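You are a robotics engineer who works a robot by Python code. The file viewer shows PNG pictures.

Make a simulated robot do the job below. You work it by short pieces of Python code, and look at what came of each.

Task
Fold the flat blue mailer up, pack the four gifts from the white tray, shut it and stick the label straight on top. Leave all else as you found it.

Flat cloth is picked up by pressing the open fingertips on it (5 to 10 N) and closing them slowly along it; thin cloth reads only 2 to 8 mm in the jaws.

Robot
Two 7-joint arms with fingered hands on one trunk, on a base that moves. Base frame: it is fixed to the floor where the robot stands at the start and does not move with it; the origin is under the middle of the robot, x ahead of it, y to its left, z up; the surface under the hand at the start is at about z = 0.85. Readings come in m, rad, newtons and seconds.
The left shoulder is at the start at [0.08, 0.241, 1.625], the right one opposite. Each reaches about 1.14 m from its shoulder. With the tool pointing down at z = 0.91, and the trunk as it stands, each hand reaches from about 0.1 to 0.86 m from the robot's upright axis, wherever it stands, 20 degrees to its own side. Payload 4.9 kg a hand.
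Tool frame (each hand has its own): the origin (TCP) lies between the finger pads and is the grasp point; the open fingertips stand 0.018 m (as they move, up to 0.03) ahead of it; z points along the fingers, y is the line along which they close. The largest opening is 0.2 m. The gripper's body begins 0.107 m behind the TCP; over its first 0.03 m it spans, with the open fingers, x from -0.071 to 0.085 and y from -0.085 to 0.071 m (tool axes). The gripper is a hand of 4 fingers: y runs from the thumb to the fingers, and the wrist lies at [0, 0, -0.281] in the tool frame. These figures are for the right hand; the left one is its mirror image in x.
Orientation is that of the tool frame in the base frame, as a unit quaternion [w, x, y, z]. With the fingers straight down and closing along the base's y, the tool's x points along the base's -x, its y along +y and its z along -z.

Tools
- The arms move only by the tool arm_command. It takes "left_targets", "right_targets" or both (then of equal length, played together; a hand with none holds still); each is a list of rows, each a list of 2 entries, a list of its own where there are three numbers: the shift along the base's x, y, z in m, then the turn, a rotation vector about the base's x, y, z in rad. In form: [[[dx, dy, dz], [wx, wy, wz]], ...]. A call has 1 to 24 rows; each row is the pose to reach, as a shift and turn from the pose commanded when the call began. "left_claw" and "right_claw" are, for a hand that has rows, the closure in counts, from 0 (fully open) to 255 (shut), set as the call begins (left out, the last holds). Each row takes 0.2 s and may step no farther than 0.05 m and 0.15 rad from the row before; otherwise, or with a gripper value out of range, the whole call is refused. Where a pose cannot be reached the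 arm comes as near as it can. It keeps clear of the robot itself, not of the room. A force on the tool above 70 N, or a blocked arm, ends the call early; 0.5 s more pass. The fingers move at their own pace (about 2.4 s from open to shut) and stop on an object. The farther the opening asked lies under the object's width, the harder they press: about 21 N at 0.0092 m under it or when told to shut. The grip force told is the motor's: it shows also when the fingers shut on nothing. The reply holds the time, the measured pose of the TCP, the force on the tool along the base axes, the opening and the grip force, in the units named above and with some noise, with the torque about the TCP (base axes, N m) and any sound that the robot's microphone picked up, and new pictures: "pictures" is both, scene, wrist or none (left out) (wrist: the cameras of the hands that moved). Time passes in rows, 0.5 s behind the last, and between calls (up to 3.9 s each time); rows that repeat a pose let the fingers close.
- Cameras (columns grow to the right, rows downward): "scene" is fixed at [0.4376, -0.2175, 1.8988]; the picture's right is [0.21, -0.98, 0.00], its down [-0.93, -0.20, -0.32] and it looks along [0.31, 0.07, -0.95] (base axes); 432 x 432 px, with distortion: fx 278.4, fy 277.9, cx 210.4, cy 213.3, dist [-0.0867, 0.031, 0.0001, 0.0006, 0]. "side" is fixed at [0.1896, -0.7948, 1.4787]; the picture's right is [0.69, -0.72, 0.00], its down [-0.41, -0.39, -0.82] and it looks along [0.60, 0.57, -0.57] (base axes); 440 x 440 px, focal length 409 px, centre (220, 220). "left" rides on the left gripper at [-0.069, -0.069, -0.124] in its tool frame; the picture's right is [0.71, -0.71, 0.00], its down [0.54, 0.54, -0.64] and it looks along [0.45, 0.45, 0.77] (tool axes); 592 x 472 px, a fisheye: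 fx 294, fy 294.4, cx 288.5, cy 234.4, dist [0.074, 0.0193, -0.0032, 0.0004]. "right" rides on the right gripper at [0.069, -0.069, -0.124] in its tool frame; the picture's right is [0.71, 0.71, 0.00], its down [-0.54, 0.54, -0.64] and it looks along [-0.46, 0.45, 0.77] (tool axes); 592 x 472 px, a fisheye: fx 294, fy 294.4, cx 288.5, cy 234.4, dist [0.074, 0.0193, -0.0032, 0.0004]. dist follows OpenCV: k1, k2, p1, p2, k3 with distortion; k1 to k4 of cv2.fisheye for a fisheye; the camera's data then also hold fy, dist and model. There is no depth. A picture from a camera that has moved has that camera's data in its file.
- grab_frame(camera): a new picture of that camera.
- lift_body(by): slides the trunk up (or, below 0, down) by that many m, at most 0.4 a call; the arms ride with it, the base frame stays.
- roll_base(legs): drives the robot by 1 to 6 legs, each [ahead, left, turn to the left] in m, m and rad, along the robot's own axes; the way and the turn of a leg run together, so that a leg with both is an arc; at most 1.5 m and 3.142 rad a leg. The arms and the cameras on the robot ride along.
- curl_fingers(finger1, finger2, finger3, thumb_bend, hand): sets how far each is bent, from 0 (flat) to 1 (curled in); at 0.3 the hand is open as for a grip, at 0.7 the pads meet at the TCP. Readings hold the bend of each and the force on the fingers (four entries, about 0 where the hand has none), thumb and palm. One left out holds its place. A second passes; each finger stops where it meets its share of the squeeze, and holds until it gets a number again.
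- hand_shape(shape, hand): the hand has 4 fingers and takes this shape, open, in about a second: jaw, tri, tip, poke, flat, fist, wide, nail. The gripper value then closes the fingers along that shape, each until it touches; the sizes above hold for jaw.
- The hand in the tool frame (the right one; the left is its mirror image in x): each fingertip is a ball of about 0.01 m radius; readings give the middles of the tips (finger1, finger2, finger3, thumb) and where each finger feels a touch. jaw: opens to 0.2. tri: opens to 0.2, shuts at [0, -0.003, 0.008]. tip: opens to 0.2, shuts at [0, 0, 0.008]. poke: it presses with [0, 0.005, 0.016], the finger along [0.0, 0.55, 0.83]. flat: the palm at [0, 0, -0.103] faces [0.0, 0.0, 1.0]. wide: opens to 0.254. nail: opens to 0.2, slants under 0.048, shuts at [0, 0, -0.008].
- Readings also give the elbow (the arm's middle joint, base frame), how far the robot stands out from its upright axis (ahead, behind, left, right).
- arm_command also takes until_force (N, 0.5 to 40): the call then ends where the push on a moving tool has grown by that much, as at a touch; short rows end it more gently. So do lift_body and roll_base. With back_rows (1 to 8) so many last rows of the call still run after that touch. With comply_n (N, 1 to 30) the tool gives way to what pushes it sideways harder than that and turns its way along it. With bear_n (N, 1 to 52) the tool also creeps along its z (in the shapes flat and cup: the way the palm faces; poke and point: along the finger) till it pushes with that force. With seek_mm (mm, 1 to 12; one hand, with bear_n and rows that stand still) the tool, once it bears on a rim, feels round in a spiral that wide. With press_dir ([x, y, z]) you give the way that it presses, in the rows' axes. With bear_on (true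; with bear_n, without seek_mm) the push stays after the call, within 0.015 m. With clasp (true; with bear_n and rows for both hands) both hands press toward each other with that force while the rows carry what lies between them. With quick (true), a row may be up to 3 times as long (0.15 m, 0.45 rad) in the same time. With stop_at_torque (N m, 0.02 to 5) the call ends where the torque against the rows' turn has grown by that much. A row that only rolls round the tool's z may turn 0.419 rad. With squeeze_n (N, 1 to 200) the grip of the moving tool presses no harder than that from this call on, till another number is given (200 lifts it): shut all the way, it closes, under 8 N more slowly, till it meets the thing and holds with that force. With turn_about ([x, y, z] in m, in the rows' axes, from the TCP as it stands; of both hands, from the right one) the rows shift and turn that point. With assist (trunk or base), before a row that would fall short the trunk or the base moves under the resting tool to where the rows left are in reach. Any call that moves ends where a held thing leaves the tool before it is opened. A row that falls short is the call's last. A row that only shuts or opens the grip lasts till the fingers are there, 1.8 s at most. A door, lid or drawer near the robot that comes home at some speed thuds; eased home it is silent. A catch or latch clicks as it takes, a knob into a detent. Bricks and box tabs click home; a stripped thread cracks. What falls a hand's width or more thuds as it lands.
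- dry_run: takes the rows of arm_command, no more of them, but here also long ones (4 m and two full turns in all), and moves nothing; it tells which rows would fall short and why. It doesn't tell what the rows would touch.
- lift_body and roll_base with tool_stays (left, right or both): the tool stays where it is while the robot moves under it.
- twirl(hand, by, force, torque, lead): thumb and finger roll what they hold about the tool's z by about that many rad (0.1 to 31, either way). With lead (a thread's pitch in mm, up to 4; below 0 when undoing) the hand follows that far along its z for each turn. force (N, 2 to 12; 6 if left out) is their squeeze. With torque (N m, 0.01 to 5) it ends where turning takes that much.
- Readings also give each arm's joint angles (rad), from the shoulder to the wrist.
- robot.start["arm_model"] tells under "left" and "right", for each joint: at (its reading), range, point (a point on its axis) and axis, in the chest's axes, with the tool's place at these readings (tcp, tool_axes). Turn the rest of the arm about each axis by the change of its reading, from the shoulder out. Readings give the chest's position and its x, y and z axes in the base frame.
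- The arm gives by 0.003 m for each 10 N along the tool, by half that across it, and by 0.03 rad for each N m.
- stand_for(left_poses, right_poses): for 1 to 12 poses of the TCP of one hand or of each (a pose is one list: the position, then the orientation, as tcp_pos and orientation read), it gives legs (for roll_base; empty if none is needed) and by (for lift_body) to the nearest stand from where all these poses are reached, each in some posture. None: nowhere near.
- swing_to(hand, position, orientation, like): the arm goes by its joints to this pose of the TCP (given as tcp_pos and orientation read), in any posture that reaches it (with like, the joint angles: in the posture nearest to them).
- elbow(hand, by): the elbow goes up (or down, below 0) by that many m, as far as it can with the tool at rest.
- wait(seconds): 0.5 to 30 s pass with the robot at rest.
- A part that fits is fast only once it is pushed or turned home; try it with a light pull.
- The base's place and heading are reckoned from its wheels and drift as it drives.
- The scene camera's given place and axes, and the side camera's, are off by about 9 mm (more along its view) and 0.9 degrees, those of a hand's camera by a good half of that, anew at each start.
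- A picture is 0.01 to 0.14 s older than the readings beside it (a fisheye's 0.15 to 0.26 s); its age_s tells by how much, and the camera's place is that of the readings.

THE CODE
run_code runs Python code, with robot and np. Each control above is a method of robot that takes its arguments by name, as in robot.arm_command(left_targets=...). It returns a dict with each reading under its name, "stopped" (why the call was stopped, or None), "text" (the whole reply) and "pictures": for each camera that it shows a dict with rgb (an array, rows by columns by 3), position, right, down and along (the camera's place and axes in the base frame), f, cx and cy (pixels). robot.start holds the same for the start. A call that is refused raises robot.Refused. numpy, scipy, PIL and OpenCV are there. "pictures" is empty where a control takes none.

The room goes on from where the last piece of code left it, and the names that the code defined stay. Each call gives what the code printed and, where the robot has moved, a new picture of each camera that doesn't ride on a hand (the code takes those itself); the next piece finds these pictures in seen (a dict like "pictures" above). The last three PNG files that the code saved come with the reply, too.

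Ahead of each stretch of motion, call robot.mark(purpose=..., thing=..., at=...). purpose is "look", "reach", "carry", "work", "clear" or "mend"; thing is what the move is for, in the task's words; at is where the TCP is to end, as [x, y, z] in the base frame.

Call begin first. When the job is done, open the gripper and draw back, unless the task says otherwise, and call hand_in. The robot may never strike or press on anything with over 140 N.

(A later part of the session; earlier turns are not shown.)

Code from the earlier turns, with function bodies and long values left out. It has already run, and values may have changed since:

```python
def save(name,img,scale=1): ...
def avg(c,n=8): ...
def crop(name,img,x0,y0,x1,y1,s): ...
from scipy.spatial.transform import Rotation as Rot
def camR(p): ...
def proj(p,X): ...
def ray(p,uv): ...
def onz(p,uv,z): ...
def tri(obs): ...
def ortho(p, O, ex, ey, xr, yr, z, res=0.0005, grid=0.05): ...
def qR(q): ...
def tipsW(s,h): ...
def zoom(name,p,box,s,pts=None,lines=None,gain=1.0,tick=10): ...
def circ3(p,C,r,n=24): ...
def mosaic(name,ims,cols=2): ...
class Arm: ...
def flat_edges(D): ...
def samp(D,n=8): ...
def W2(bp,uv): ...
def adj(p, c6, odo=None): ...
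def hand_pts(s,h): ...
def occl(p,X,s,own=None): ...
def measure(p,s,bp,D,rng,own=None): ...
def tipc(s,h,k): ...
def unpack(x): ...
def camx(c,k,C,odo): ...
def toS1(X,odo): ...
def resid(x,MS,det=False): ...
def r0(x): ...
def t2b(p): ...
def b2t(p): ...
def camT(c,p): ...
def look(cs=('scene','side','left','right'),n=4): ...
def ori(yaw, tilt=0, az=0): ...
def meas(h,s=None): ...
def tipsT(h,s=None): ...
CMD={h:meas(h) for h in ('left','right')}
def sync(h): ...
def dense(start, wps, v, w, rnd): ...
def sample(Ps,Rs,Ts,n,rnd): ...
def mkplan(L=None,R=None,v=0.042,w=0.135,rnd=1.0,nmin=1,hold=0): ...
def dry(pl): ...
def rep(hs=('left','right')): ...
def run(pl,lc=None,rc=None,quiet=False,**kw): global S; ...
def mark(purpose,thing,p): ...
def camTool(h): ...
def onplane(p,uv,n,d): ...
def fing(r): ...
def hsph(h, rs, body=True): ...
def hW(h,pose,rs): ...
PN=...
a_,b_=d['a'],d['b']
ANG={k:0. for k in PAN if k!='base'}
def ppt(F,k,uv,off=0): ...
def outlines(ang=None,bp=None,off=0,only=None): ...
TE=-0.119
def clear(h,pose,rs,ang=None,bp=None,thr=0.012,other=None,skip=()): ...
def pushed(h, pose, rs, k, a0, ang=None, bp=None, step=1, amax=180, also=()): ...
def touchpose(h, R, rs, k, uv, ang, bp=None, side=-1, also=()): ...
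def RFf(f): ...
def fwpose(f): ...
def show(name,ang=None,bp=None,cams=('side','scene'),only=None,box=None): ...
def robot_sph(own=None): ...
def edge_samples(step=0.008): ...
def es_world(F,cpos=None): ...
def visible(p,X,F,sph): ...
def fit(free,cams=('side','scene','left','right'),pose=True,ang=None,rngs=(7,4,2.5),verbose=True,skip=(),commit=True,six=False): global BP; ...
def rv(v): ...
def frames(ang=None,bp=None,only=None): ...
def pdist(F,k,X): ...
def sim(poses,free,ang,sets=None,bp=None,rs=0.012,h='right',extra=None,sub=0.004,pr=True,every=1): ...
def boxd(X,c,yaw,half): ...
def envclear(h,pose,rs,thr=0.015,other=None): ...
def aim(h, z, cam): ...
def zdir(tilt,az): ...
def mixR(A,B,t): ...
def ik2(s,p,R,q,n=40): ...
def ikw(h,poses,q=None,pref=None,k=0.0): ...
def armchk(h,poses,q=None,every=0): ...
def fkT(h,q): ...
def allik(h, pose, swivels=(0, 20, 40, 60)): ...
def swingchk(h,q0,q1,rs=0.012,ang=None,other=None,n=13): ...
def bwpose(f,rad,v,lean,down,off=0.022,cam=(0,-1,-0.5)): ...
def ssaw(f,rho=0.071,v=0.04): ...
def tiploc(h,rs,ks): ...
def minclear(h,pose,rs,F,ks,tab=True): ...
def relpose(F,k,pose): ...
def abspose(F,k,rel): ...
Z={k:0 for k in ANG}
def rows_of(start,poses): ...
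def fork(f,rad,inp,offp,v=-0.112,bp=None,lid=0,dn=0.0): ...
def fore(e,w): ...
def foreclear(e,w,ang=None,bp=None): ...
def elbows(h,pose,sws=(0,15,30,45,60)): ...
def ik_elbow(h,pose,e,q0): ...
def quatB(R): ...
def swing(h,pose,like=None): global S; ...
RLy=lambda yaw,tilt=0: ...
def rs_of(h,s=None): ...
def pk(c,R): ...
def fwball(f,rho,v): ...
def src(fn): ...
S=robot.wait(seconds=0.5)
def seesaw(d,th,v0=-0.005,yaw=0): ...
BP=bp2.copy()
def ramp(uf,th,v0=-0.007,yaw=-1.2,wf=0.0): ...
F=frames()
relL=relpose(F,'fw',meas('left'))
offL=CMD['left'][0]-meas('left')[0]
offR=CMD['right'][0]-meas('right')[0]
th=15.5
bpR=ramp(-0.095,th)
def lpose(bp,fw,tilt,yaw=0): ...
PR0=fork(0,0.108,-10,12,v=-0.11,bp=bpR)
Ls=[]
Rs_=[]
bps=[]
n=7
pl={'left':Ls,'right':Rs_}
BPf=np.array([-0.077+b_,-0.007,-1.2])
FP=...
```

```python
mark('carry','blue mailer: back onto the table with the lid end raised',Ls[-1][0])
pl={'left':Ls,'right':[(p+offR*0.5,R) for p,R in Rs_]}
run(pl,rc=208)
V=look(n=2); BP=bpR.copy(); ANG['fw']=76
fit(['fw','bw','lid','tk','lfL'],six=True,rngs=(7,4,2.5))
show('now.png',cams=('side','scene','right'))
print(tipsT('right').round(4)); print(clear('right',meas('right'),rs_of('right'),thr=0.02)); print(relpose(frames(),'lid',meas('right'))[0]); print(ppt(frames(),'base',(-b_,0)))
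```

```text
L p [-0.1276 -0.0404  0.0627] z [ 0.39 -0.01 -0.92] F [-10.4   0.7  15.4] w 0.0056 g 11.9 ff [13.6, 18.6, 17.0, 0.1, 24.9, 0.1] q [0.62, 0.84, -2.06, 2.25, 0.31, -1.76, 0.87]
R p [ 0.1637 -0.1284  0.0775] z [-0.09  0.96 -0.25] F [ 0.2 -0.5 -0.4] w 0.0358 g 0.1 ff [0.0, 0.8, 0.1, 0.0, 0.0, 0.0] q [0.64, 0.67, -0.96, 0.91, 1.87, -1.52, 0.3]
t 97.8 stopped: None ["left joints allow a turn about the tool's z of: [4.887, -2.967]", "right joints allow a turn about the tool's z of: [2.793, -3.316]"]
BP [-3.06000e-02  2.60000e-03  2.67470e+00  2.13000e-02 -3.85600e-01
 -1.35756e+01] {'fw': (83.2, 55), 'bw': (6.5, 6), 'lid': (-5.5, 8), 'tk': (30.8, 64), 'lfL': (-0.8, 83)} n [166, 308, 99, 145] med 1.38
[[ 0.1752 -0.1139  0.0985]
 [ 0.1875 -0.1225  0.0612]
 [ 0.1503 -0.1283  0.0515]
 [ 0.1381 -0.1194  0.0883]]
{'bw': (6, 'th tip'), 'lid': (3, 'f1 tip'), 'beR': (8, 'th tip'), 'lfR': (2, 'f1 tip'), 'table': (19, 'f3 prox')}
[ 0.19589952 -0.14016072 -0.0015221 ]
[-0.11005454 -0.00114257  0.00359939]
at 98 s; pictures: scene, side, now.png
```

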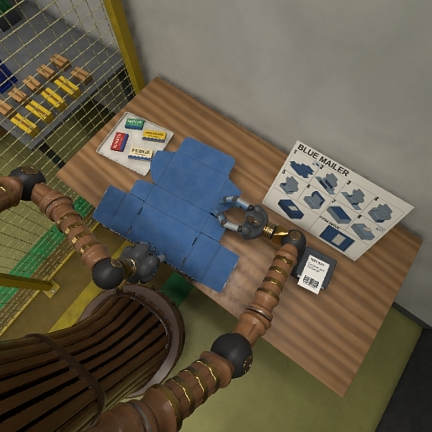

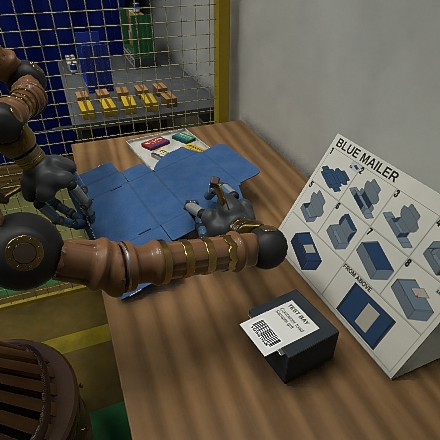

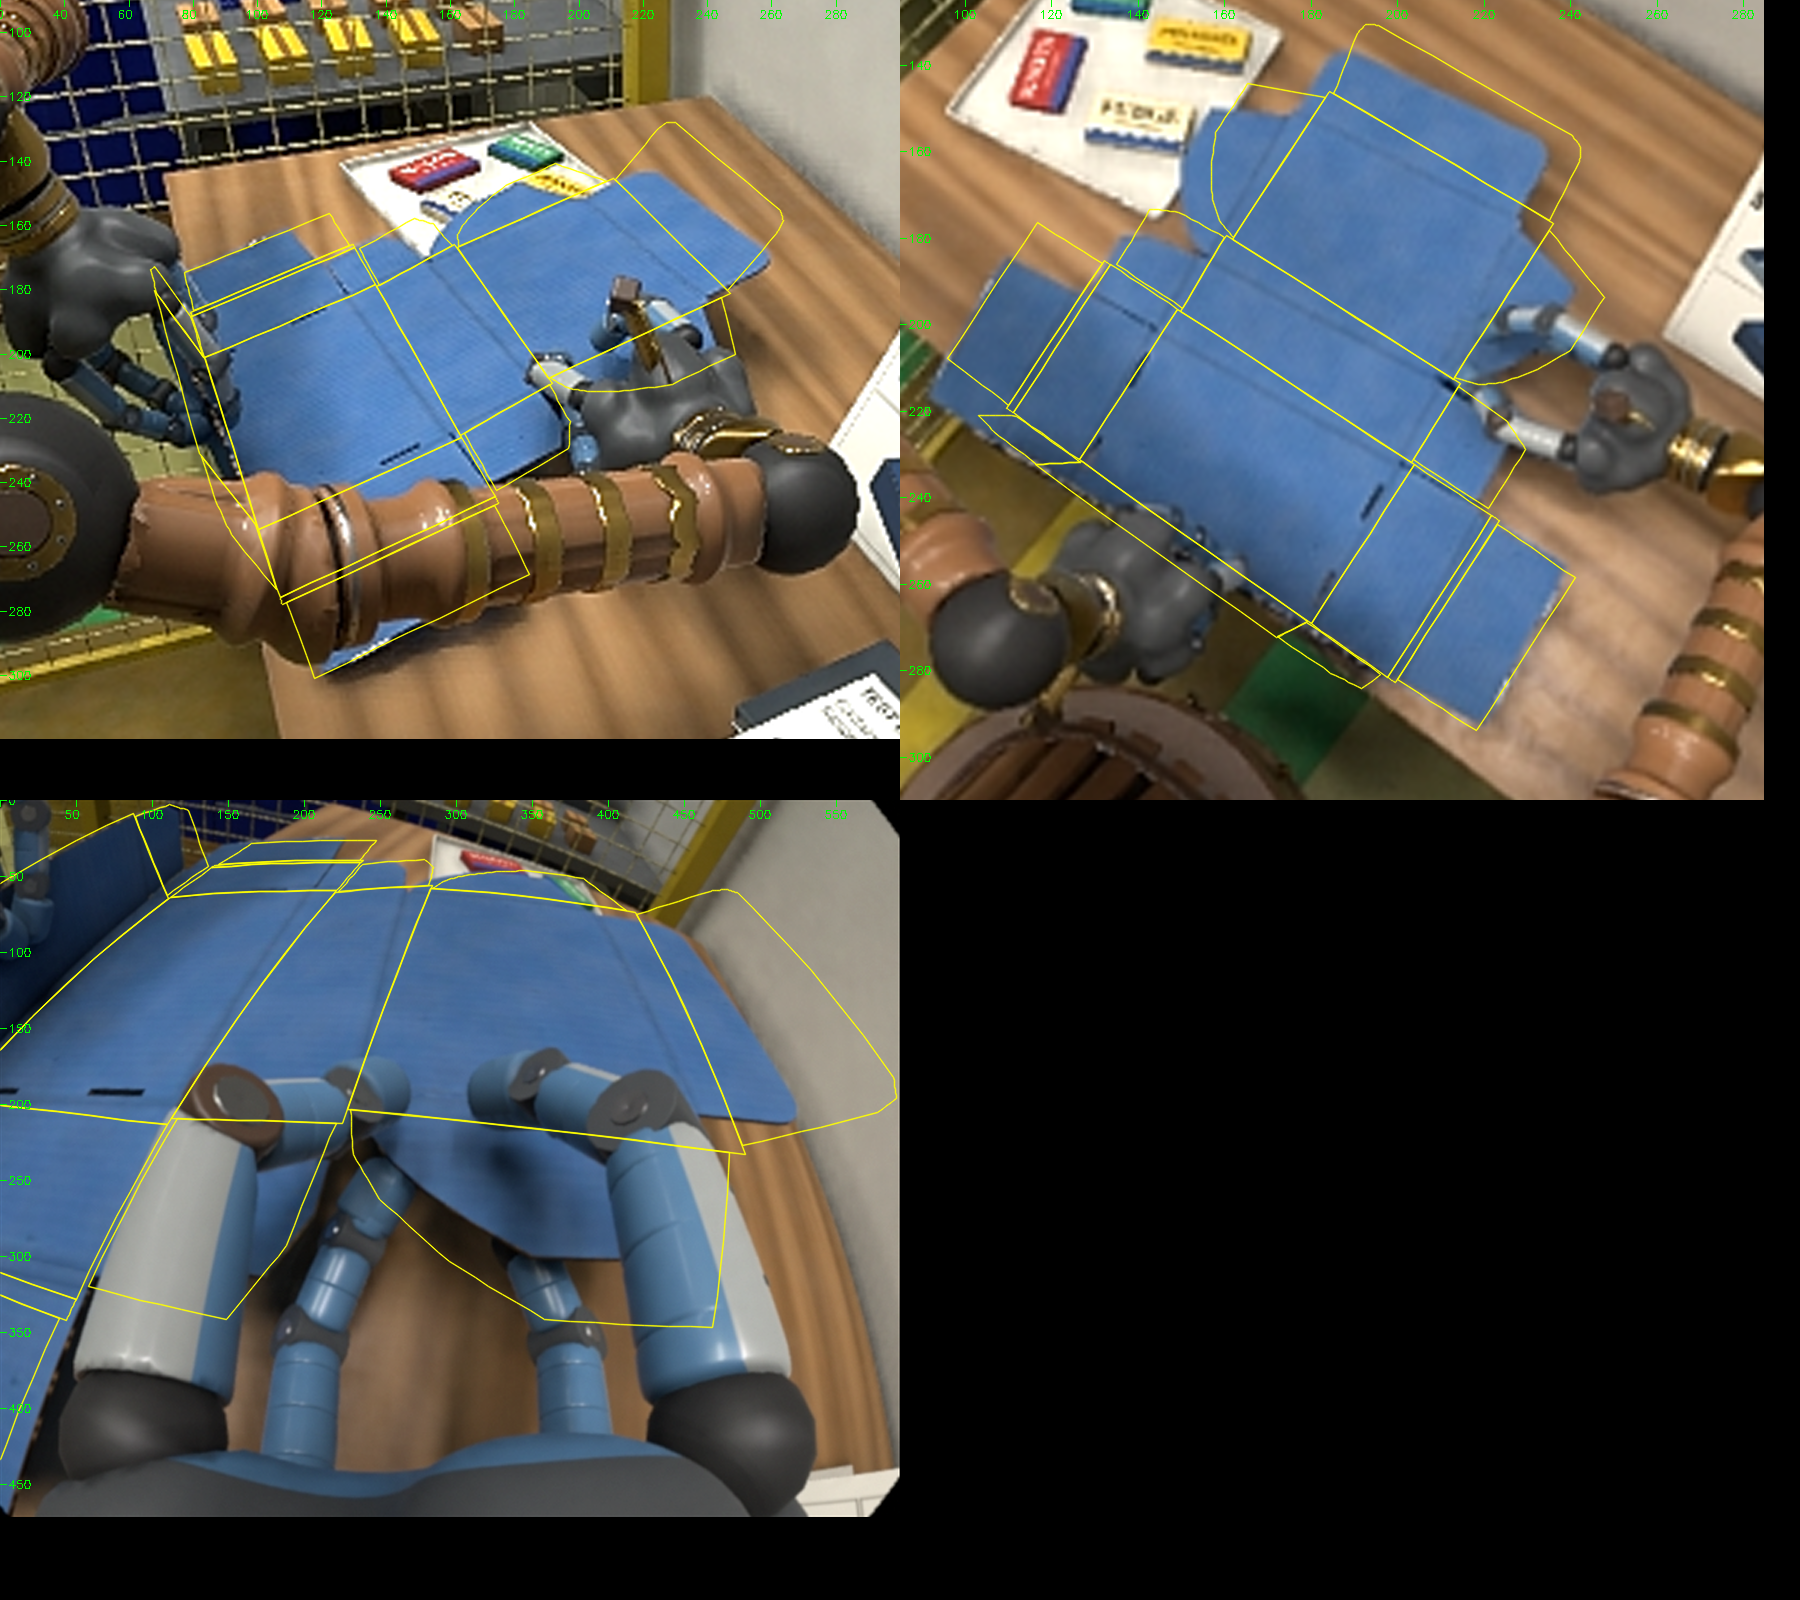

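```python
ANG.update(fw=92,bw=0,lid=0,tk=-2,lfL=0); BP=ramp(-0.122,13.5,v0=0.0,yaw=4.5)
fit(['fw'],six=True,rngs=(14,10,7,4,2.5))
fit(['fw','bw','lid','tk'],six=True,rngs=(4,2.5))
show('now.png',cams=('side','scene','right','left'))
F=frames()
print(clear('right',meas('right'),rs_of('right'),thr=0.02)); print(relpose(F,'lid',meas('right'))[0]); print([ppt(F,'base',(-b_,v)).round(4) for v in (-0.298,-0.13,0,0.13,0.298)])
print(relpose(F,'fw',meas('left'))[0], tipsT('left').round(4), CMD['left'][0])
```

```text
BP [-4.64000e-02  3.50000e-03  7.24420e+00  1.73000e-02 -1.66080e+00
 -1.30016e+01] {'fw': (100.9, 100)} n [272, 531, 155, 237] med 0.88
BP [-4.61000e-02  3.70000e-03  7.26300e+00  1.63000e-02 -1.47950e+00
 -1.23177e+01] {'fw': (100.2, 100), 'bw': (1.7, 42), 'lid': (-1.3, 56), 'tk': (0.3, 160)} n [271, 532, 151, 230] med 0.84
{'beR': (8, 'f3 tip'), 'lfR': (-4, 'f2 tip'), 'table': (19, 'f3 prox')}
[ 0.19939714 -0.15845389  0.01087219]
[array([-0.0885, -0.3023,  0.0079]), array([-0.1093, -0.1356,  0.0036]), array([-0.1254, -0.0067,  0.0003]), array([-0.1415,  0.1223, -0.003 ]), array([-0.1622,  0.2889, -0.0073])]
[-0.14356899 -0.03473546 -0.00405139] [[-0.1314 -0.0472  0.0543]
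 [-0.113  -0.0464  0.0592]
 [-0.1154 -0.033   0.0578]
 [-0.1324 -0.0318  0.0526]] [-0.12393924 -0.03980869  0.05759396]
at 98 s; pictures: now.png
```

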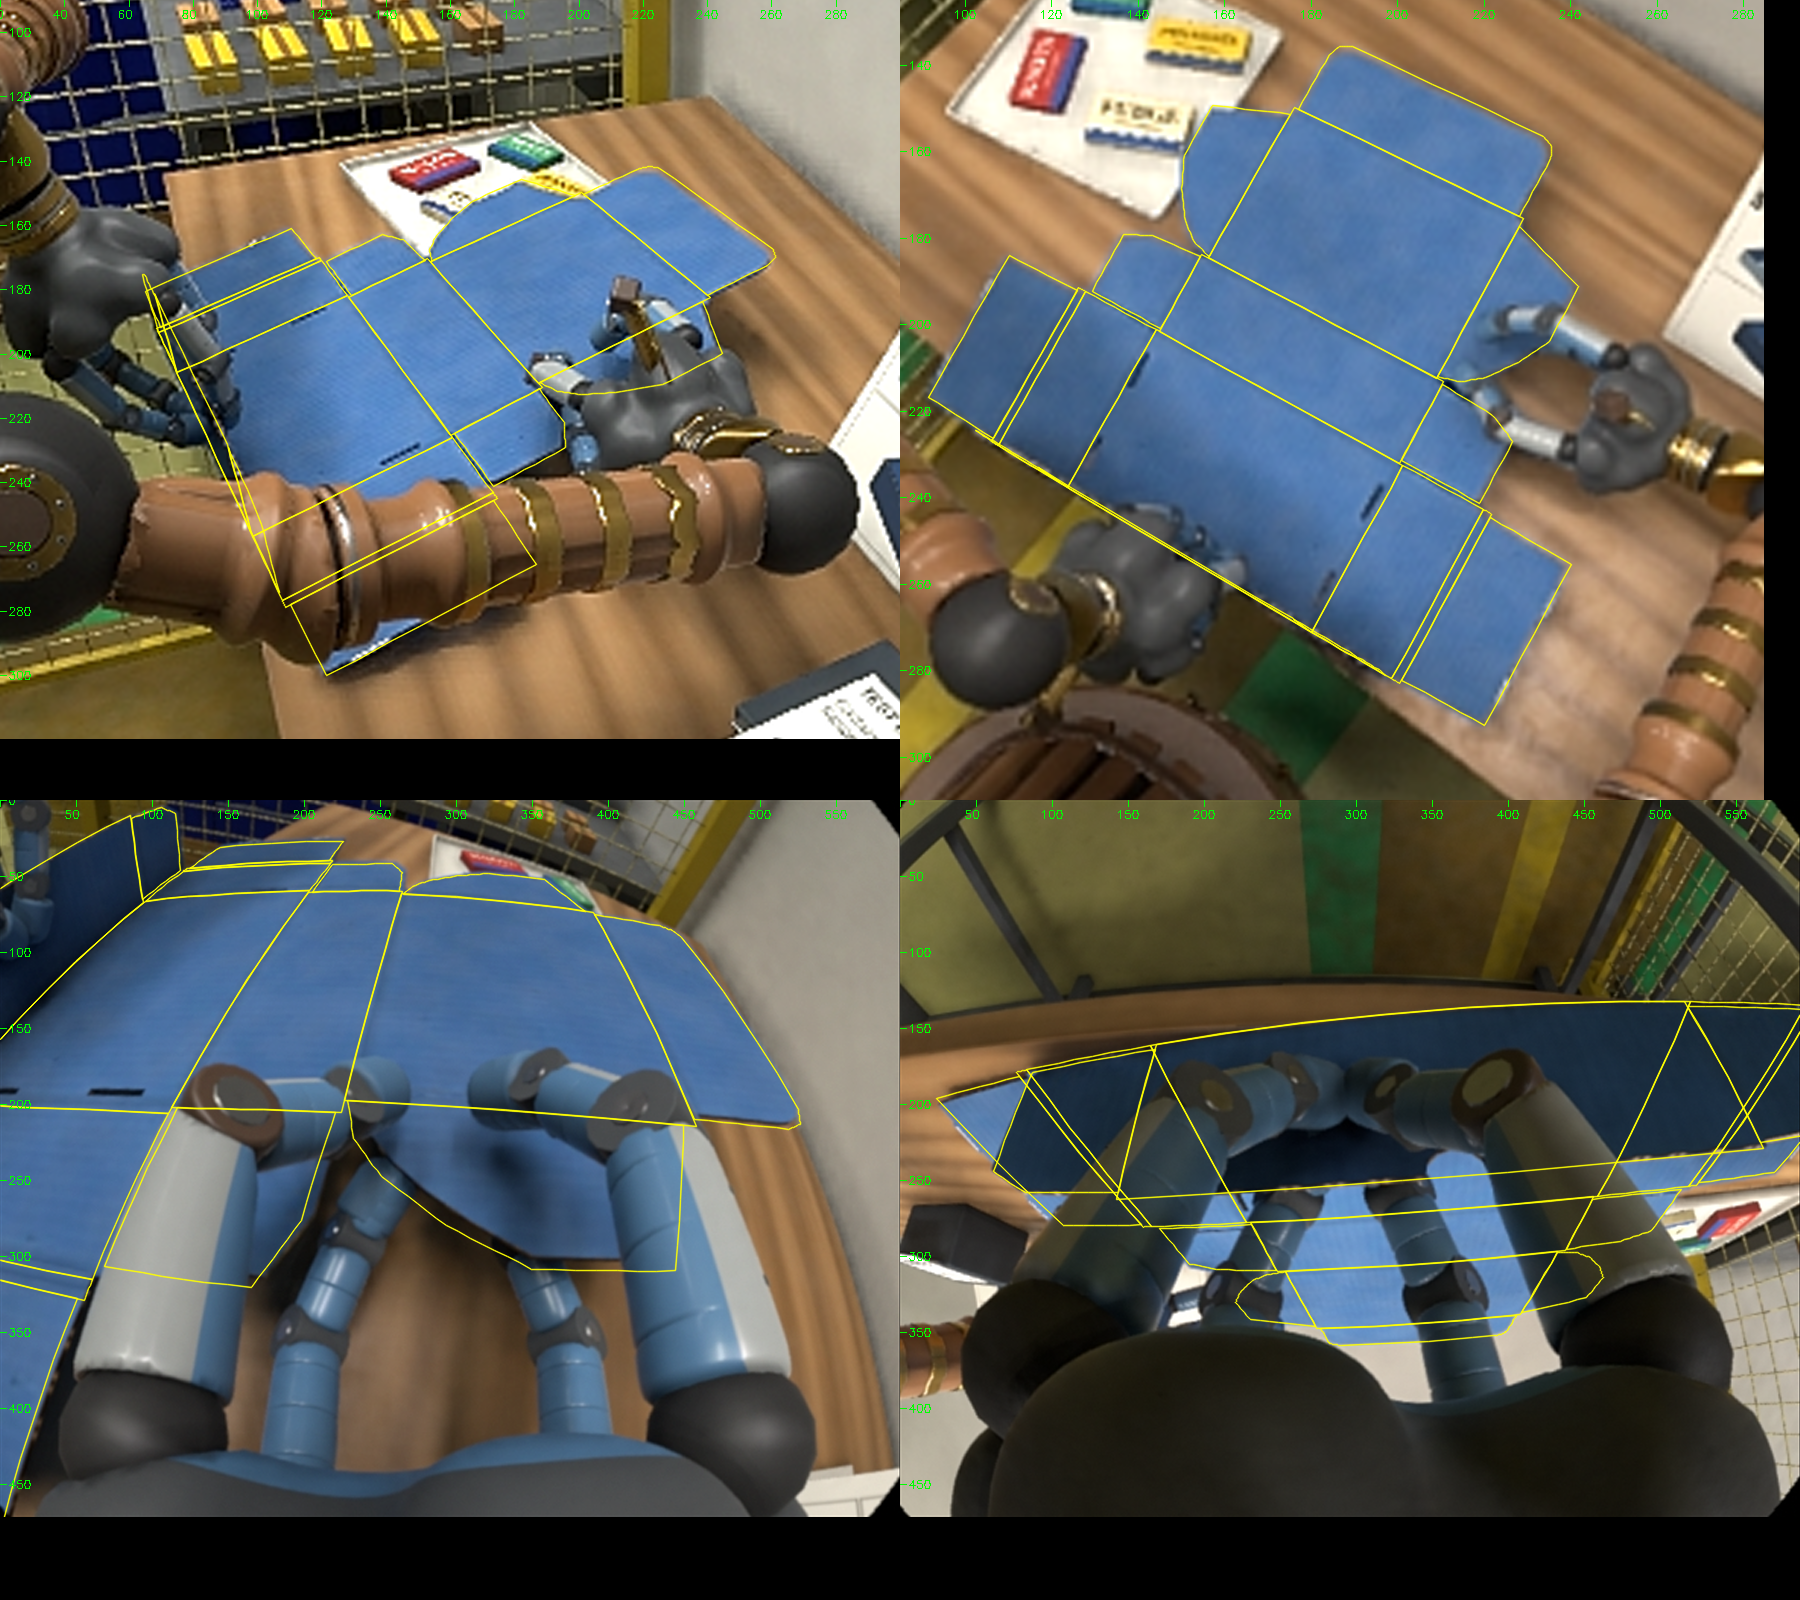

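```python
pL=CMD['left'][0]+[0.001,0,0.0105]; RL_=RLy(-5,24)
pl=mkplan(L=[(CMD['left'][0]+[-0.002,0,0.007],None,0.004),(pL,RL_,0.003)],hold=1)
mark('mend','blue mailer: free the front crease from the table edge',pL)
run(pl)
V=look(n=2); BP=ramp(-0.1,14,v0=-0.003,yaw=2.0); ANG.update(fw=80,bw=0,lid=0,tk=-2)
fit(['fw'],six=True,rngs=(14,10,7,4,2.5),commit=True)
show('now.png',cams=('side','scene','right','left'))
```

```text
L p [-0.1213 -0.0396  0.0667] z [ 0.4  -0.04 -0.91] F [ 0.2  0.7 -0.1] w 0.0051 g 12.3 ff [9.6, 15.2, 16.4, 0.1, 17.9, 0.0] q [0.63, 0.88, -2.07, 2.27, 0.32, -1.72, 0.82]
t 99.1 stopped: None ["left joints allow a turn about the tool's z of: [4.887, -2.967]"]
BP [-2.70000e-02 -2.00000e-04  3.82860e+00  2.10000e-02 -1.24390e+00
 -1.28053e+01] {'fw': (87.1, 104)} n [281, 512, 170, 231] med 0.80
at 99 s; pictures: scene, side, now.png
```

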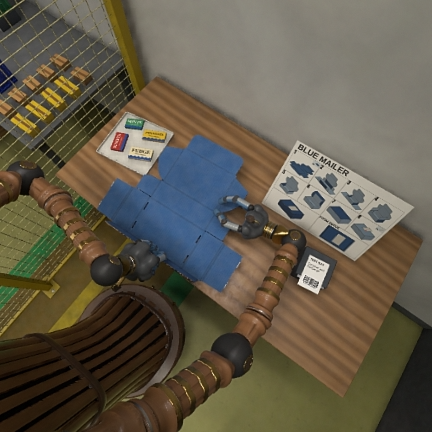

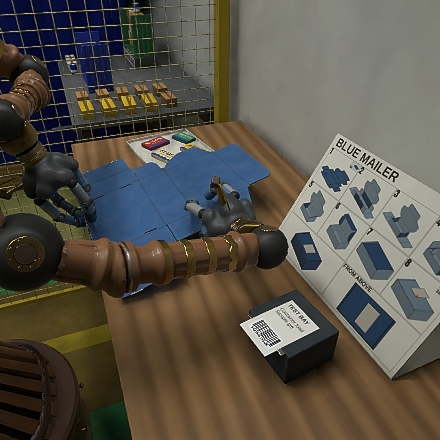

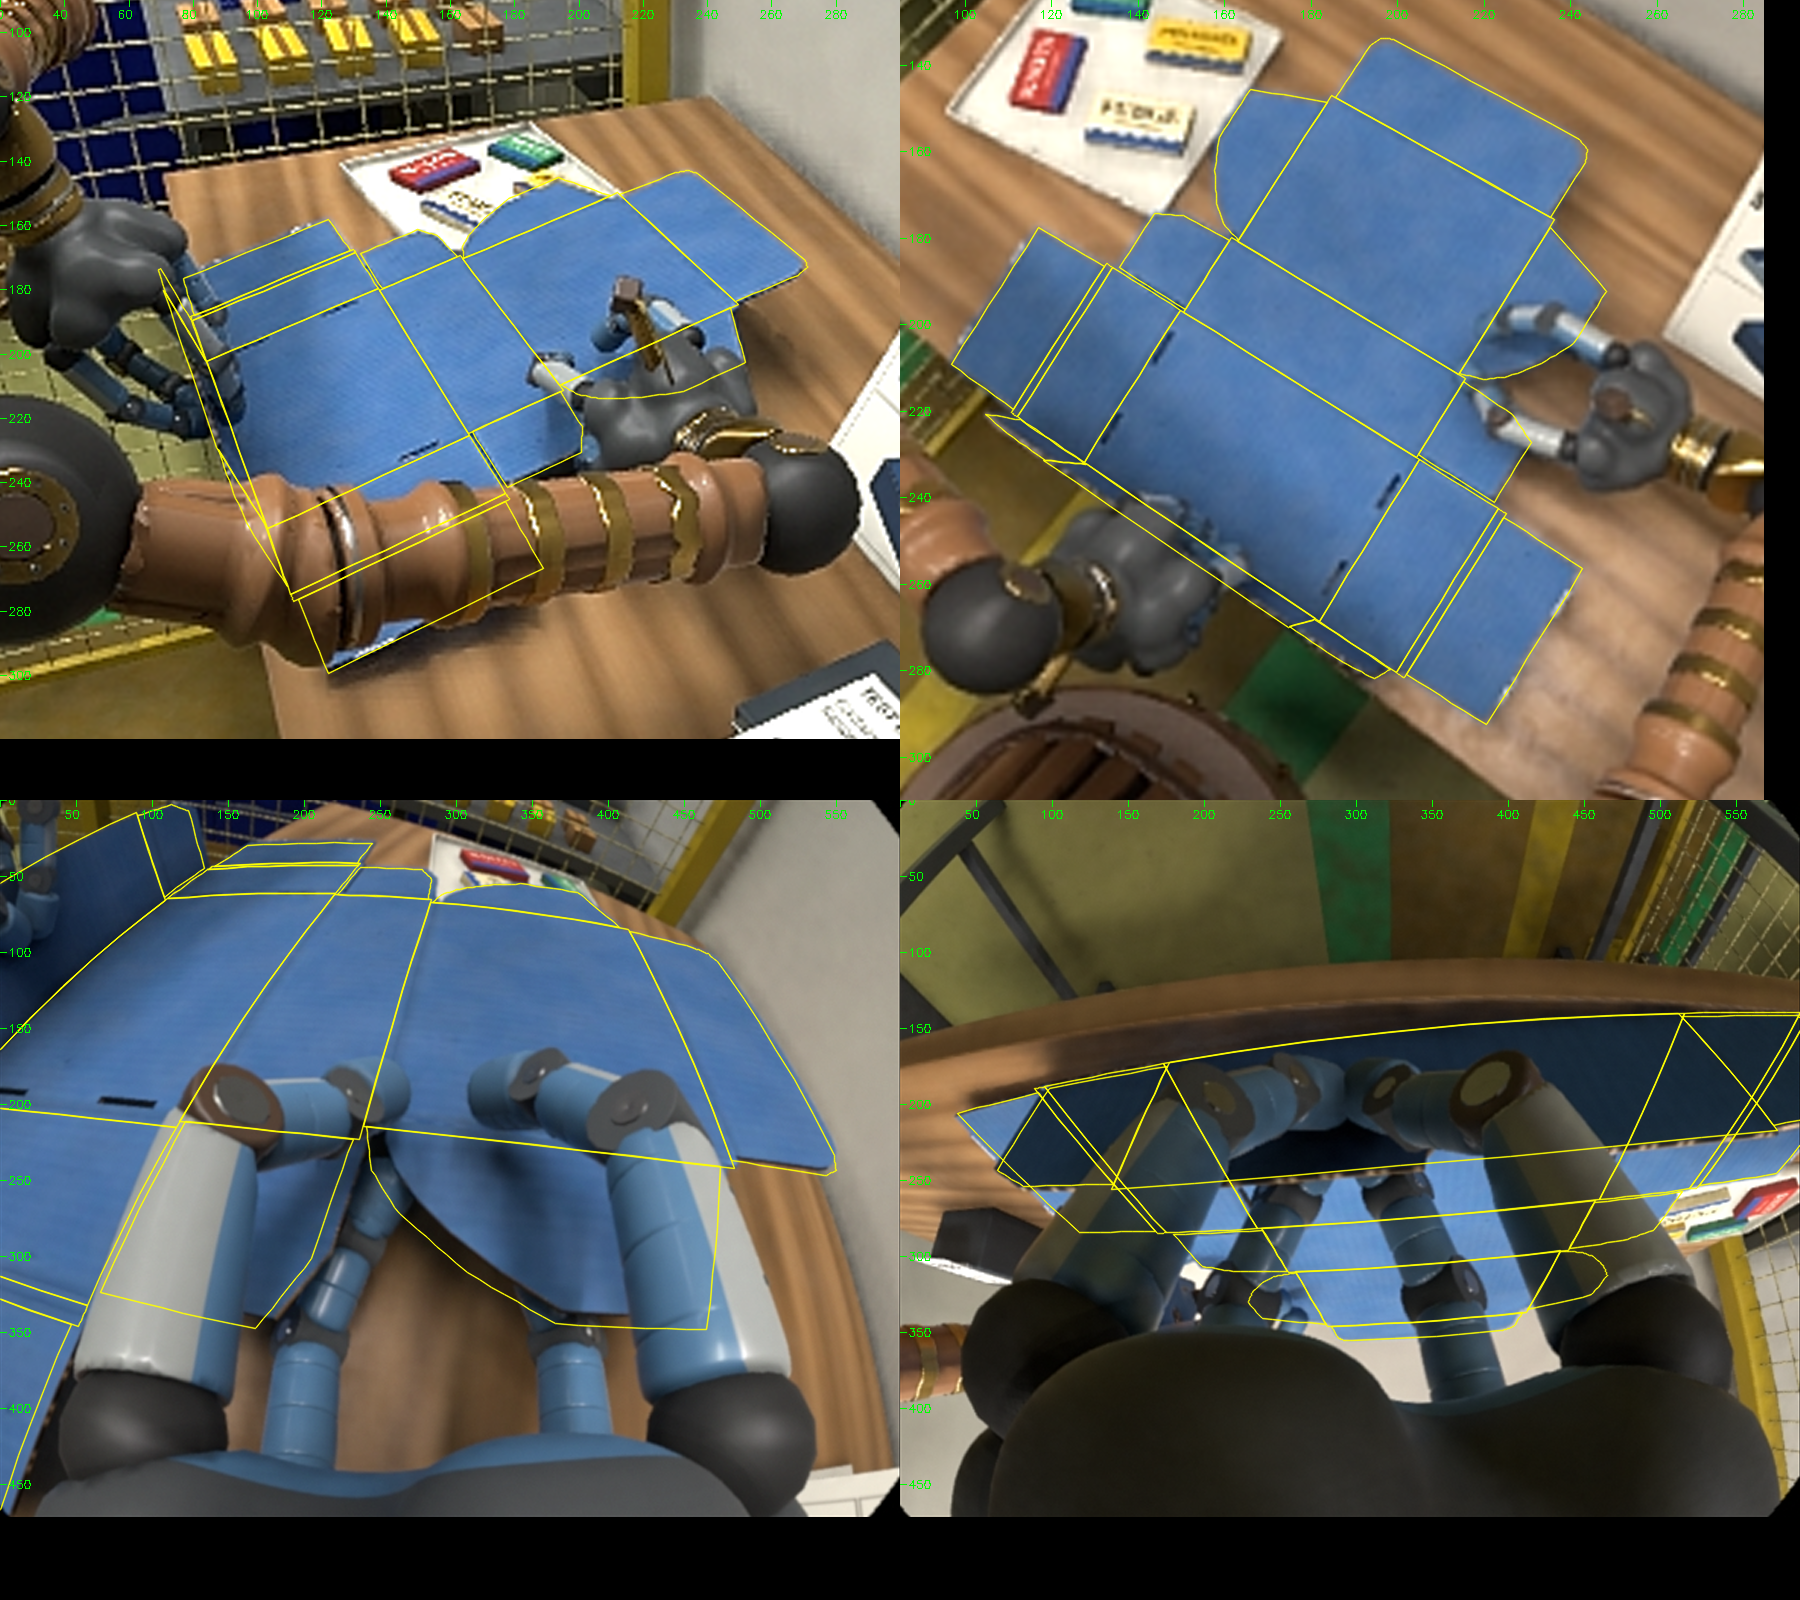

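```python
F=frames(); print(relpose(F,'lid',meas('right'))[0])
PR1=fork(0,0.108,-10,12,v=-0.106,bp=BP); print(PR1[0],meas('right')[0],CMD['right'][0])
print(clear('right',PR1,[0.028]*4,thr=0.012))
pl=mkplan(R=[(PR1[0]+[0.001,0,0.002],PR1[1])],v=0.013)
mark('reach','blue mailer lid',PR1[0])
run(pl)
run({'right':[CMD['right']]*3},rc=255,squeeze_n=18)
V=look(n=2)
fit(['fw'],six=True,rngs=(7,4,2.5),commit=True)
show('now.png',cams=('side','scene','right','left'))
F=frames(); print(relpose(F,'lid',meas('right'))[0]); print(S['right_fingertips'])
```

```text
[ 0.1886843  -0.14116604  0.00925726]
[ 0.16599546 -0.10069145  0.06896731] [ 0.16360659 -0.1282083   0.07640009] [ 0.16705342 -0.12809188  0.07628867]
{'bw': (7, 'th tip'), 'lid': (6, 'f2 tip'), 'beR': (10, 'f3 tip'), 'lfR': (6, 'f2 prox')}
R p [ 0.1645 -0.1009  0.0724] z [-0.18  0.95 -0.26] F [ 0.5 -0.4 -0.9] w 0.0358 g 0.0 ff [0.0, 0.7, 0.0, 0.0, 0.0, 0.1] q [0.53, 0.73, -0.96, 0.79, 1.9, -1.55, 0.29]
t 100.2 stopped: None ["right joints allow a turn about the tool's z of: [2.793, -3.316]"]
R p [ 0.1644 -0.1009  0.0722] z [-0.18  0.95 -0.26] F [-0.5 -0.7 -0.1] w 0.0088 g 12.4 ff [0.1, 5.8, 8.3, 0.0, 0.0, 0.1] q [0.53, 0.73, -0.96, 0.78, 1.9, -1.56, 0.29]
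t 102.5 stopped: None ["right joints allow a turn about the tool's z of: [2.793, -3.316]"]
BP [-2.24000e-02 -4.00000e-04  3.13830e+00  2.08000e-02 -1.73930e+00
 -1.20609e+01] {'fw': (82.6, 106)} n [267, 522, 158, 245] med 0.81
[ 0.18708974 -0.11153262  0.0076072 ]
[[0.01, 0.0051, 0.0081], [-0.0021, 0.019, 0.0036], [-0.0171, 0.0029, 0.0051], [-0.0003, -0.0058, 0.0074]]
at 103 s; pictures: scene, side, now.png
```

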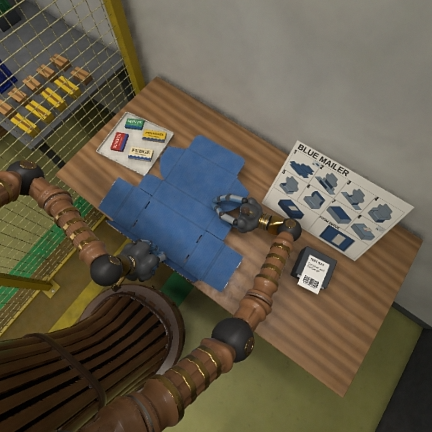

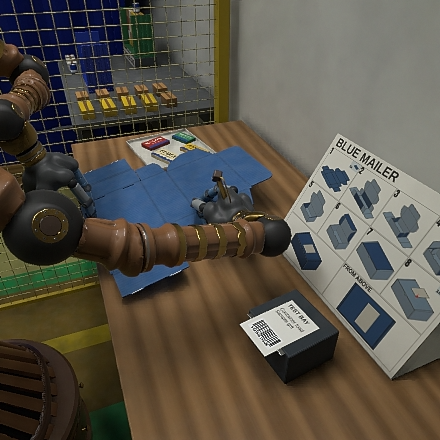

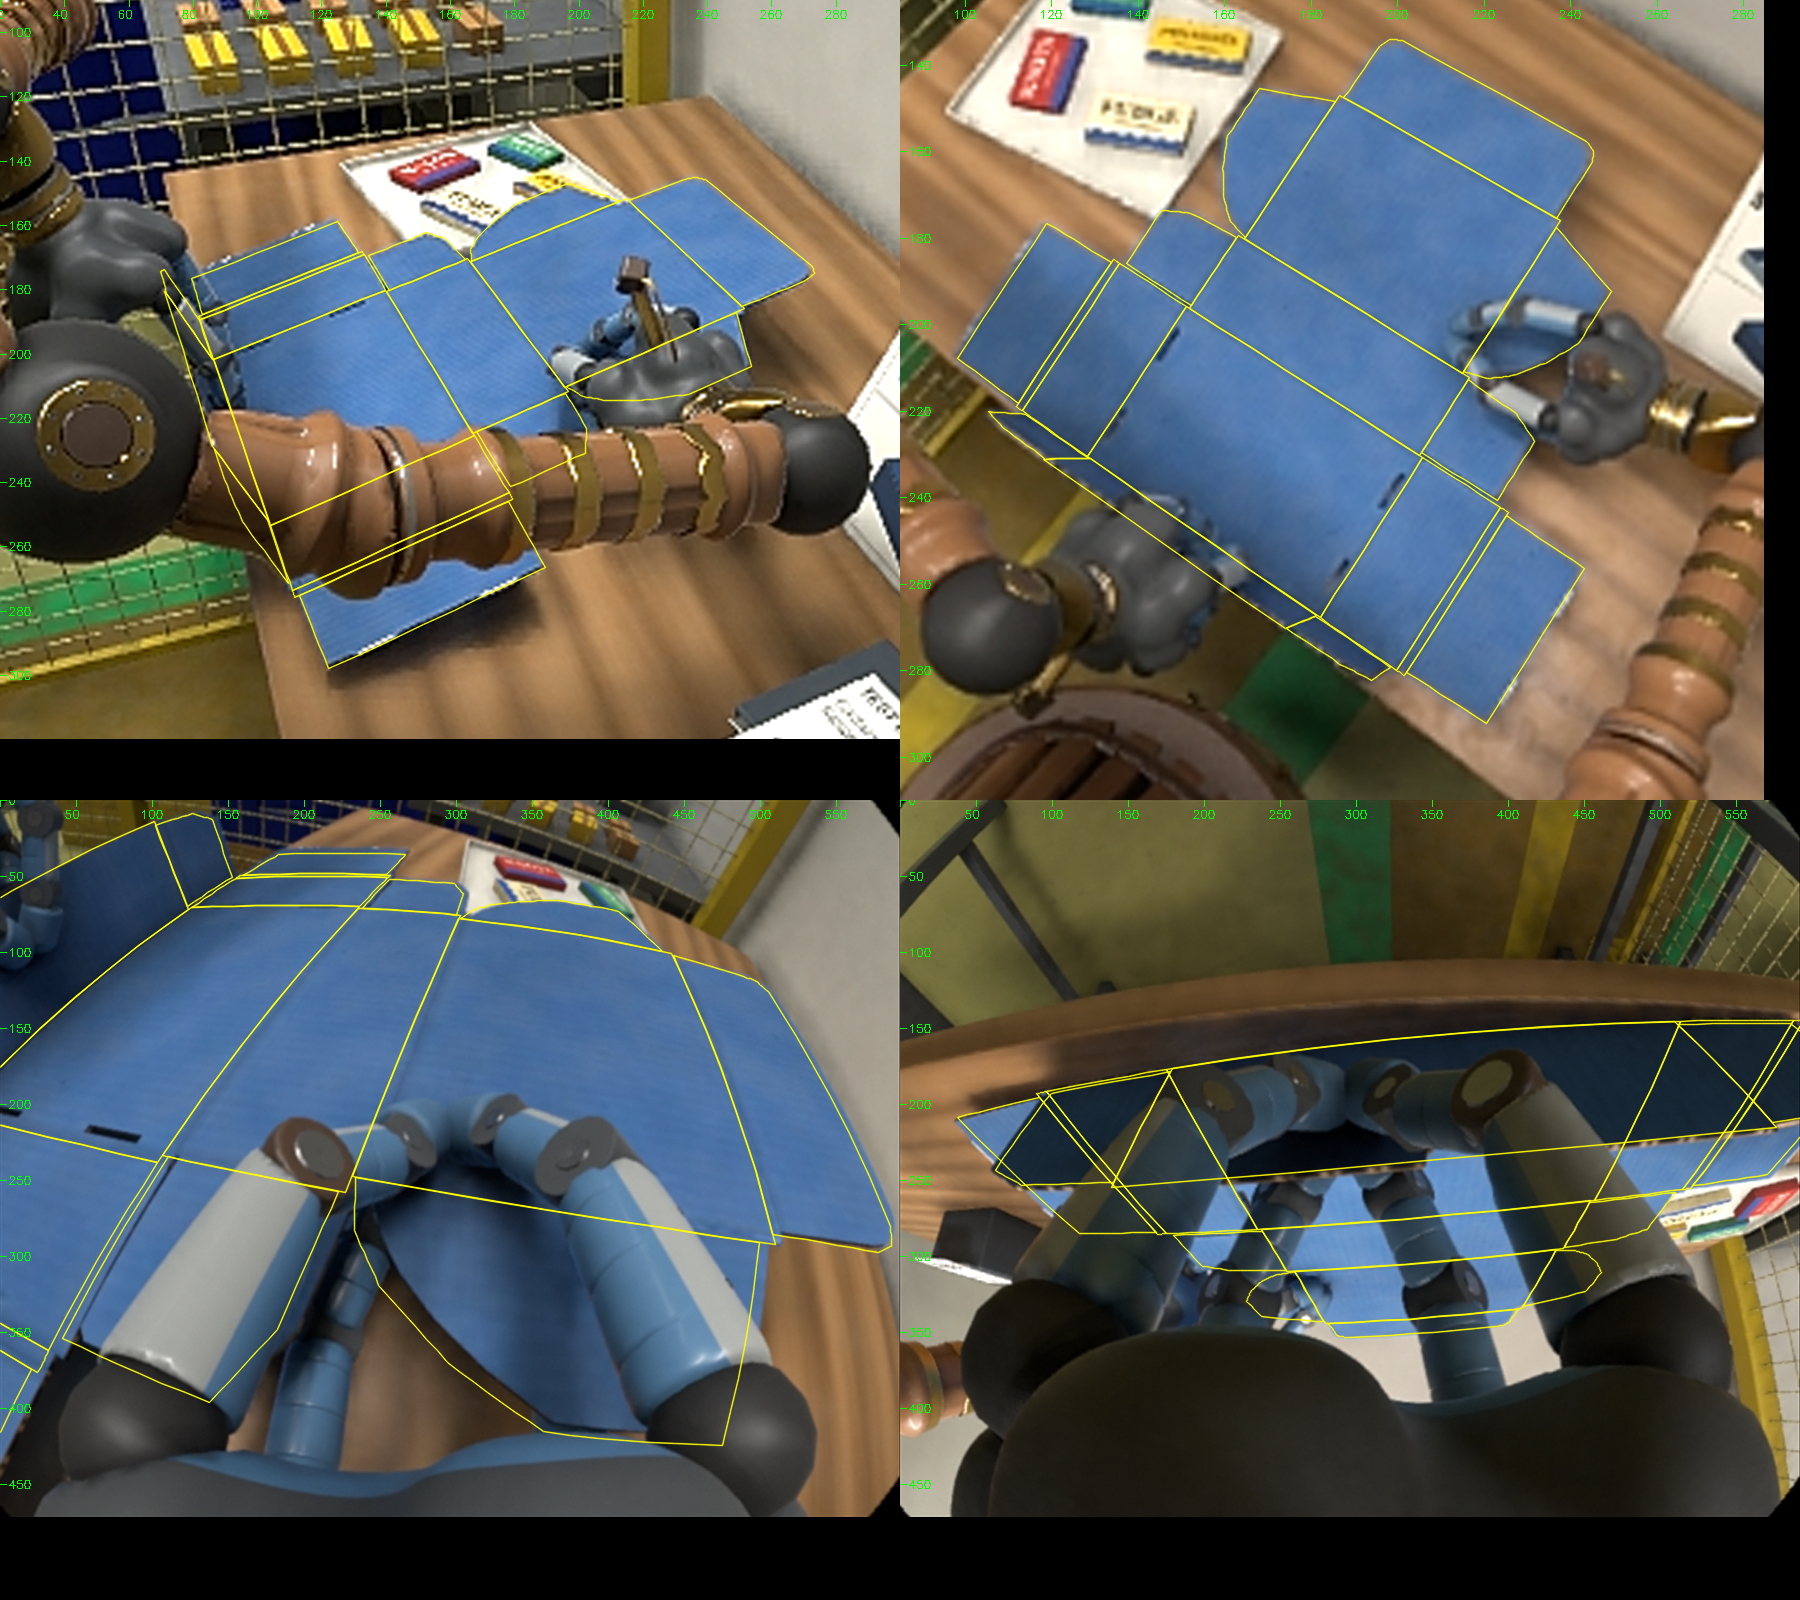

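```python
print(S['text'])
V=look(('right',),n=2); save('r.png',V['right']['rgb'],2)
```

```text
t: 102.5
left_tcp_pos: [0.5741, 0.0222, 0.9154]
left_orientation: [0.127, 0.969, 0.132, 0.165]
left_force: [-0.7, 0.1, -0.5]
left_mean force: [0.02, 0.2, 0.3]
left_moment: [-0.06, -0.01, 0.09]
left_grip_width: 0.0059
left_gripper_force: 11.8
left_shape: jaw
left_bend: [0.7, 0.69, 0.69, 0.68]
left_finger forces: [10.7, 17.1, 16.6, 0.1, 17.3, 0.0]
left_fingertips: [[-0.0089, -0.0012, 0.0065], [0.0029, 0.0113, 0.0083], [0.0109, 0.0001, 0.009], [0.0001, -0.012, 0.0073]]
left_touch: [[-0.0041, -0.0008, 0.0075], [0.0025, 0.007, 0.0084], [0.0065, 0.0015, 0.0094], [0.0017, -0.0083, 0.0068]]
left_joint angles: [0.63, 0.878, -2.075, 2.267, 0.319, -1.721, 0.815]
left_elbow: [0.6797, 0.4353, 1.1522]
right_tcp_pos: [0.809, -0.1516, 0.921]
right_orientation: [-0.493, 0.734, 0.3, 0.358]
right_force: [-0.7, -0.4, -0.1]
right_mean force: [0.0, -0.13, -0.61]
right_moment: [0.09, -0.03, 0.03]
right_grip_width: 0.0088
right_gripper_force: 12.4
right_shape: jaw
right_bend: [0.7, 0.68, 0.68, 0.7]
right_finger forces: [0.1, 5.8, 8.3, 0.0, 0.0, 0.1]
right_fingertips: [[0.01, 0.0051, 0.0081], [-0.0021, 0.019, 0.0036], [-0.0171, 0.0029, 0.0051], [-0.0003, -0.0058, 0.0074]]
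right_touch: [-, [0.0037, 0.0141, 0.0023], [-0.0119, -0.002, 0.0042], -]
right_joint angles: [0.527, 0.728, -0.956, 0.785, 1.901, -1.555, 0.288]
right_elbow: [0.3753, -0.2761, 1.1353]
right joints allow a turn about the tool's z of: [2.793, -3.316]
trunk travel left (down, up): [-0.471, 0.369]
robot x, y, heading: [0.1835, 0.2126, -0.408]
stands out: [0.817, 0.3, 0.475, 0.454]
chest position: [0.1885, 0.208, 1.4533]
chest axes: [[0.9172, -0.3984, -0.0043], [0.3985, 0.9172, 0.0006], [0.0038, -0.0022, 1.0]]
at 103 s; pictures: r.png
```

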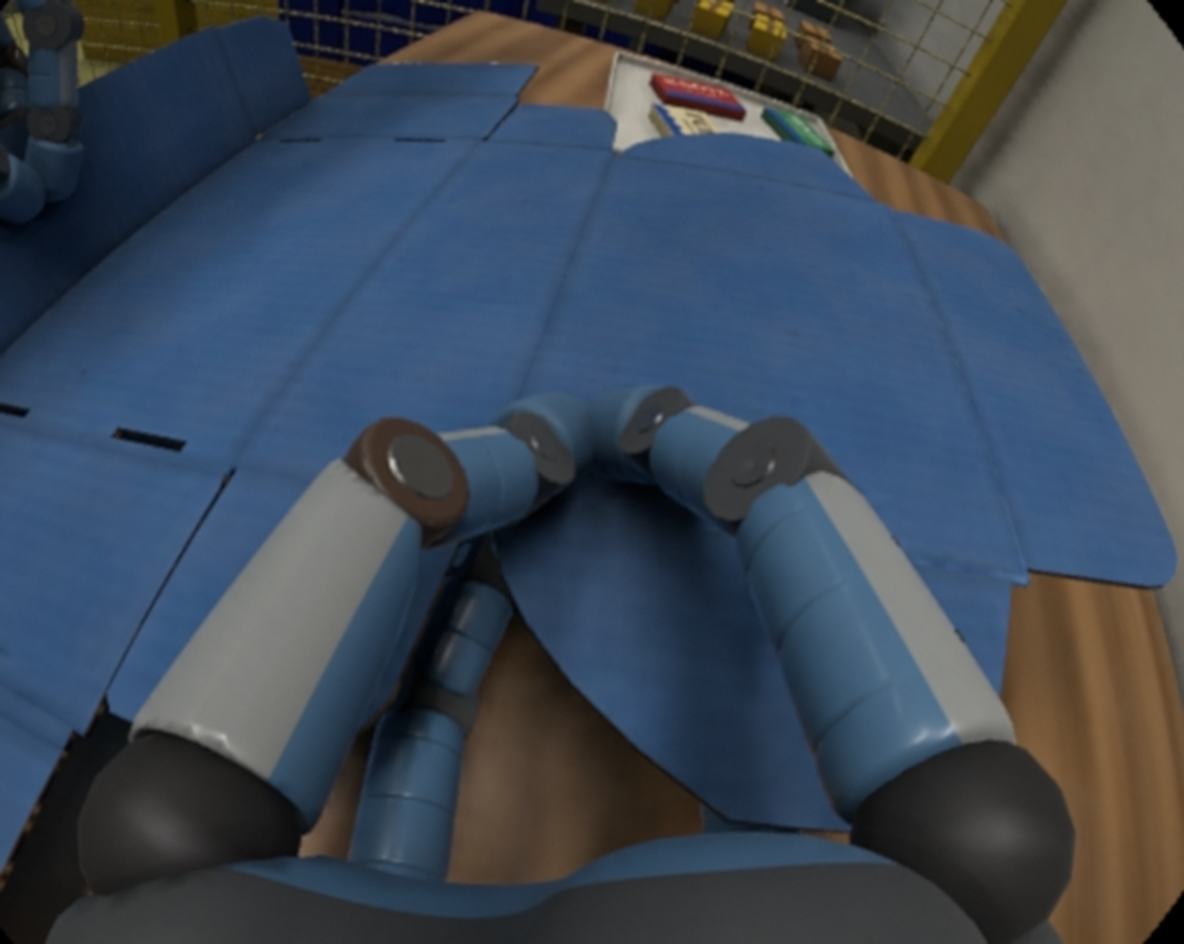

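```python
F=frames(); mR=meas('right'); offR=CMD['right'][0]-mR[0]; mL=meas('left'); offL=CMD['left'][0]-mL[0]; print(offR,offL)
cT=np.array([-0.0024,0.0053,0.006]); C0=mR[0]+mR[1]@cT
cl=F['lid'][0].T@(C0-F['lid'][1]); Qrel0=F['lid'][0].T@mR[1]; print('C0',C0,'in lid',cl,'z rel',Qrel0[:,2], np.degrees(np.arcsin(Qrel0[:2,2][0])),np.degrees(np.arcsin(-Qrel0[2,2])))
rho=cl[0]-b_; th0=np.degrees(np.arcsin((C0[2]-0.0015)/rho)); yw=3.1
Ftmp=frames({**Z,'bw':th0},np.array([0,0,yw])); BPf=np.r_[(C0-ppt(Ftmp,'lid',cl[:2]))[:2],yw]; print(th0,BPf)
off0=np.degrees(np.arcsin(-Qrel0[2,2]))
def Rfold(f,offp,lid=0,bp=None,lag=0):
    Ff=frames({**Z,'bw':f,'lid':lid},BPf if bp is None else bp)
    Q=Ff['lid'][0]@rv((0,np.radians(lag),0))@rv((np.radians(off0-offp),0,0))@Qrel0
    return (ppt(Ff,'lid',cl[:2])-Q@cT,Q)
print(Rfold(th0,off0,lag=th0-12.1)[0],mR[0],Rot.from_matrix(Rfold(th0,off0,lag=th0-12.1)[1]@mR[1].T).as_rotvec(degrees=True))
RLq=RLy(3,30)
LP={f:(touchpose('left',RLq,[0.02]*4,'fw',(-b_-0.056,-0.085),{**Z,'fw':f},BPf),RLq) for f in (50,60,70,80,90,100,110,120,130,140,148,155)}
for f,ps in LP.items(): print(f,ps[0].round(4),clear('left',ps,[0.02]*4,{**Z,'fw':f,'bw':th0},BPf,thr=0.004))
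for f in (90,100,110,115,120,125,130):
    rp=Rfold(f,np.interp(f,[37,90,125,155],[12,0,-12,-25]))
    print(f,clear('left',LP[155],[0.02]*4,{**Z,'fw':155,'bw':f},BPf,thr=0.03,other=hW('right',rp,[0.015]*4),skip=('fw','base','feR')))
```

```text
[ 0.00259426  0.00024748 -0.00123278] [-1.59519881e-03  2.29161066e-05  1.49386908e-03]
C0 [ 0.16674317 -0.09586431  0.06598612] in lid [ 0.18836576 -0.10640055  0.00113544] z rel [-0.17463575  0.96484224 -0.1964225 ] -10.057461665999075 11.327834104546112
37.262759500990796 [-5.39147870e-03  1.36967824e-03  3.10000000e+00]
[ 0.16442024 -0.10112971  0.07204661] [ 0.1644012  -0.10093893  0.07220009] [1.72596346 0.05584353 0.14470096]
50 [-0.1611 -0.0922  0.0189] {'fw': (0, 'f3 mid'), 'feR': (4, 'f2 mid')}
60 [-0.1495 -0.0916  0.0367] {'fw': (0, 'f3 tip')}
70 [-0.1376 -0.0909  0.0494] {'fw': (0, 'f3 tip')}
80 [-0.1248 -0.0902  0.0585] {'fw': (0, 'f3 tip')}
90 [-0.112  -0.0895  0.0644] {'fw': (0, 'f3 tip')}
100 [-0.1004 -0.0889  0.0677] {'fw': (0, 'f3 tip')}
110 [-0.0885 -0.0882  0.0687] {'fw': (0, 'f3 tip')}
120 [-0.0763 -0.0876  0.0672] {'fw': (0, 'f3 tip')}
130 [-0.0644 -0.0869  0.0629] {'fw': (0, 'f3 tip')}
140 [-0.0536 -0.0864  0.0563] {'fw': (0, 'f3 tip')}
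148 [-0.0465 -0.086   0.05  ] {'fw': (0, 'f3 tip')}
155 [-0.042  -0.0857  0.0452] {'fw': (0, 'th tip')}
90 {'soR': (30, 'f1 tip'), 'table': (19, 'f1 tip')}
100 {'soR': (30, 'f1 tip'), 'table': (19, 'f1 tip'), 'other': (31, 'f2 prox', 'f1 mid')}
110 {'soR': (30, 'f1 tip'), 'table': (19, 'f1 tip'), 'other': (10, 'f2 prox', 'f1 mid')}
115 {'soR': (30, 'f1 tip'), 'table': (19, 'f1 tip'), 'other': (1, 'f2 prox', 'f1 mid')}
120 {'lid': (14, 'palm'), 'tk': (14, 'palm'), 'lfR': (25, 'palm'), 'soR': (30, 'f1 tip'), 'table': (19, 'f1 tip'), 'other': (-5, 'f2 prox', 'f1 mid')}
125 {'lid': (-7, 'palm'), 'tk': (-7, 'palm'), 'lfR': (5, 'palm'), 'soR': (30, 'f1 tip'), 'table': (19, 'f1 tip'), 'other': (-7, 'f2 mid', 'f1 tip')}
130 {'lid': (-28, 'palm'), 'tk': (-28, 'palm'), 'lfR': (-13, 'palm'), 'soR': (30, 'f1 tip'), 'table': (19, 'f1 tip'), 'other': (-9, 'f2 mid', 'f1 tip')}
at 103 s; pictures: none, as the robot has not moved
```

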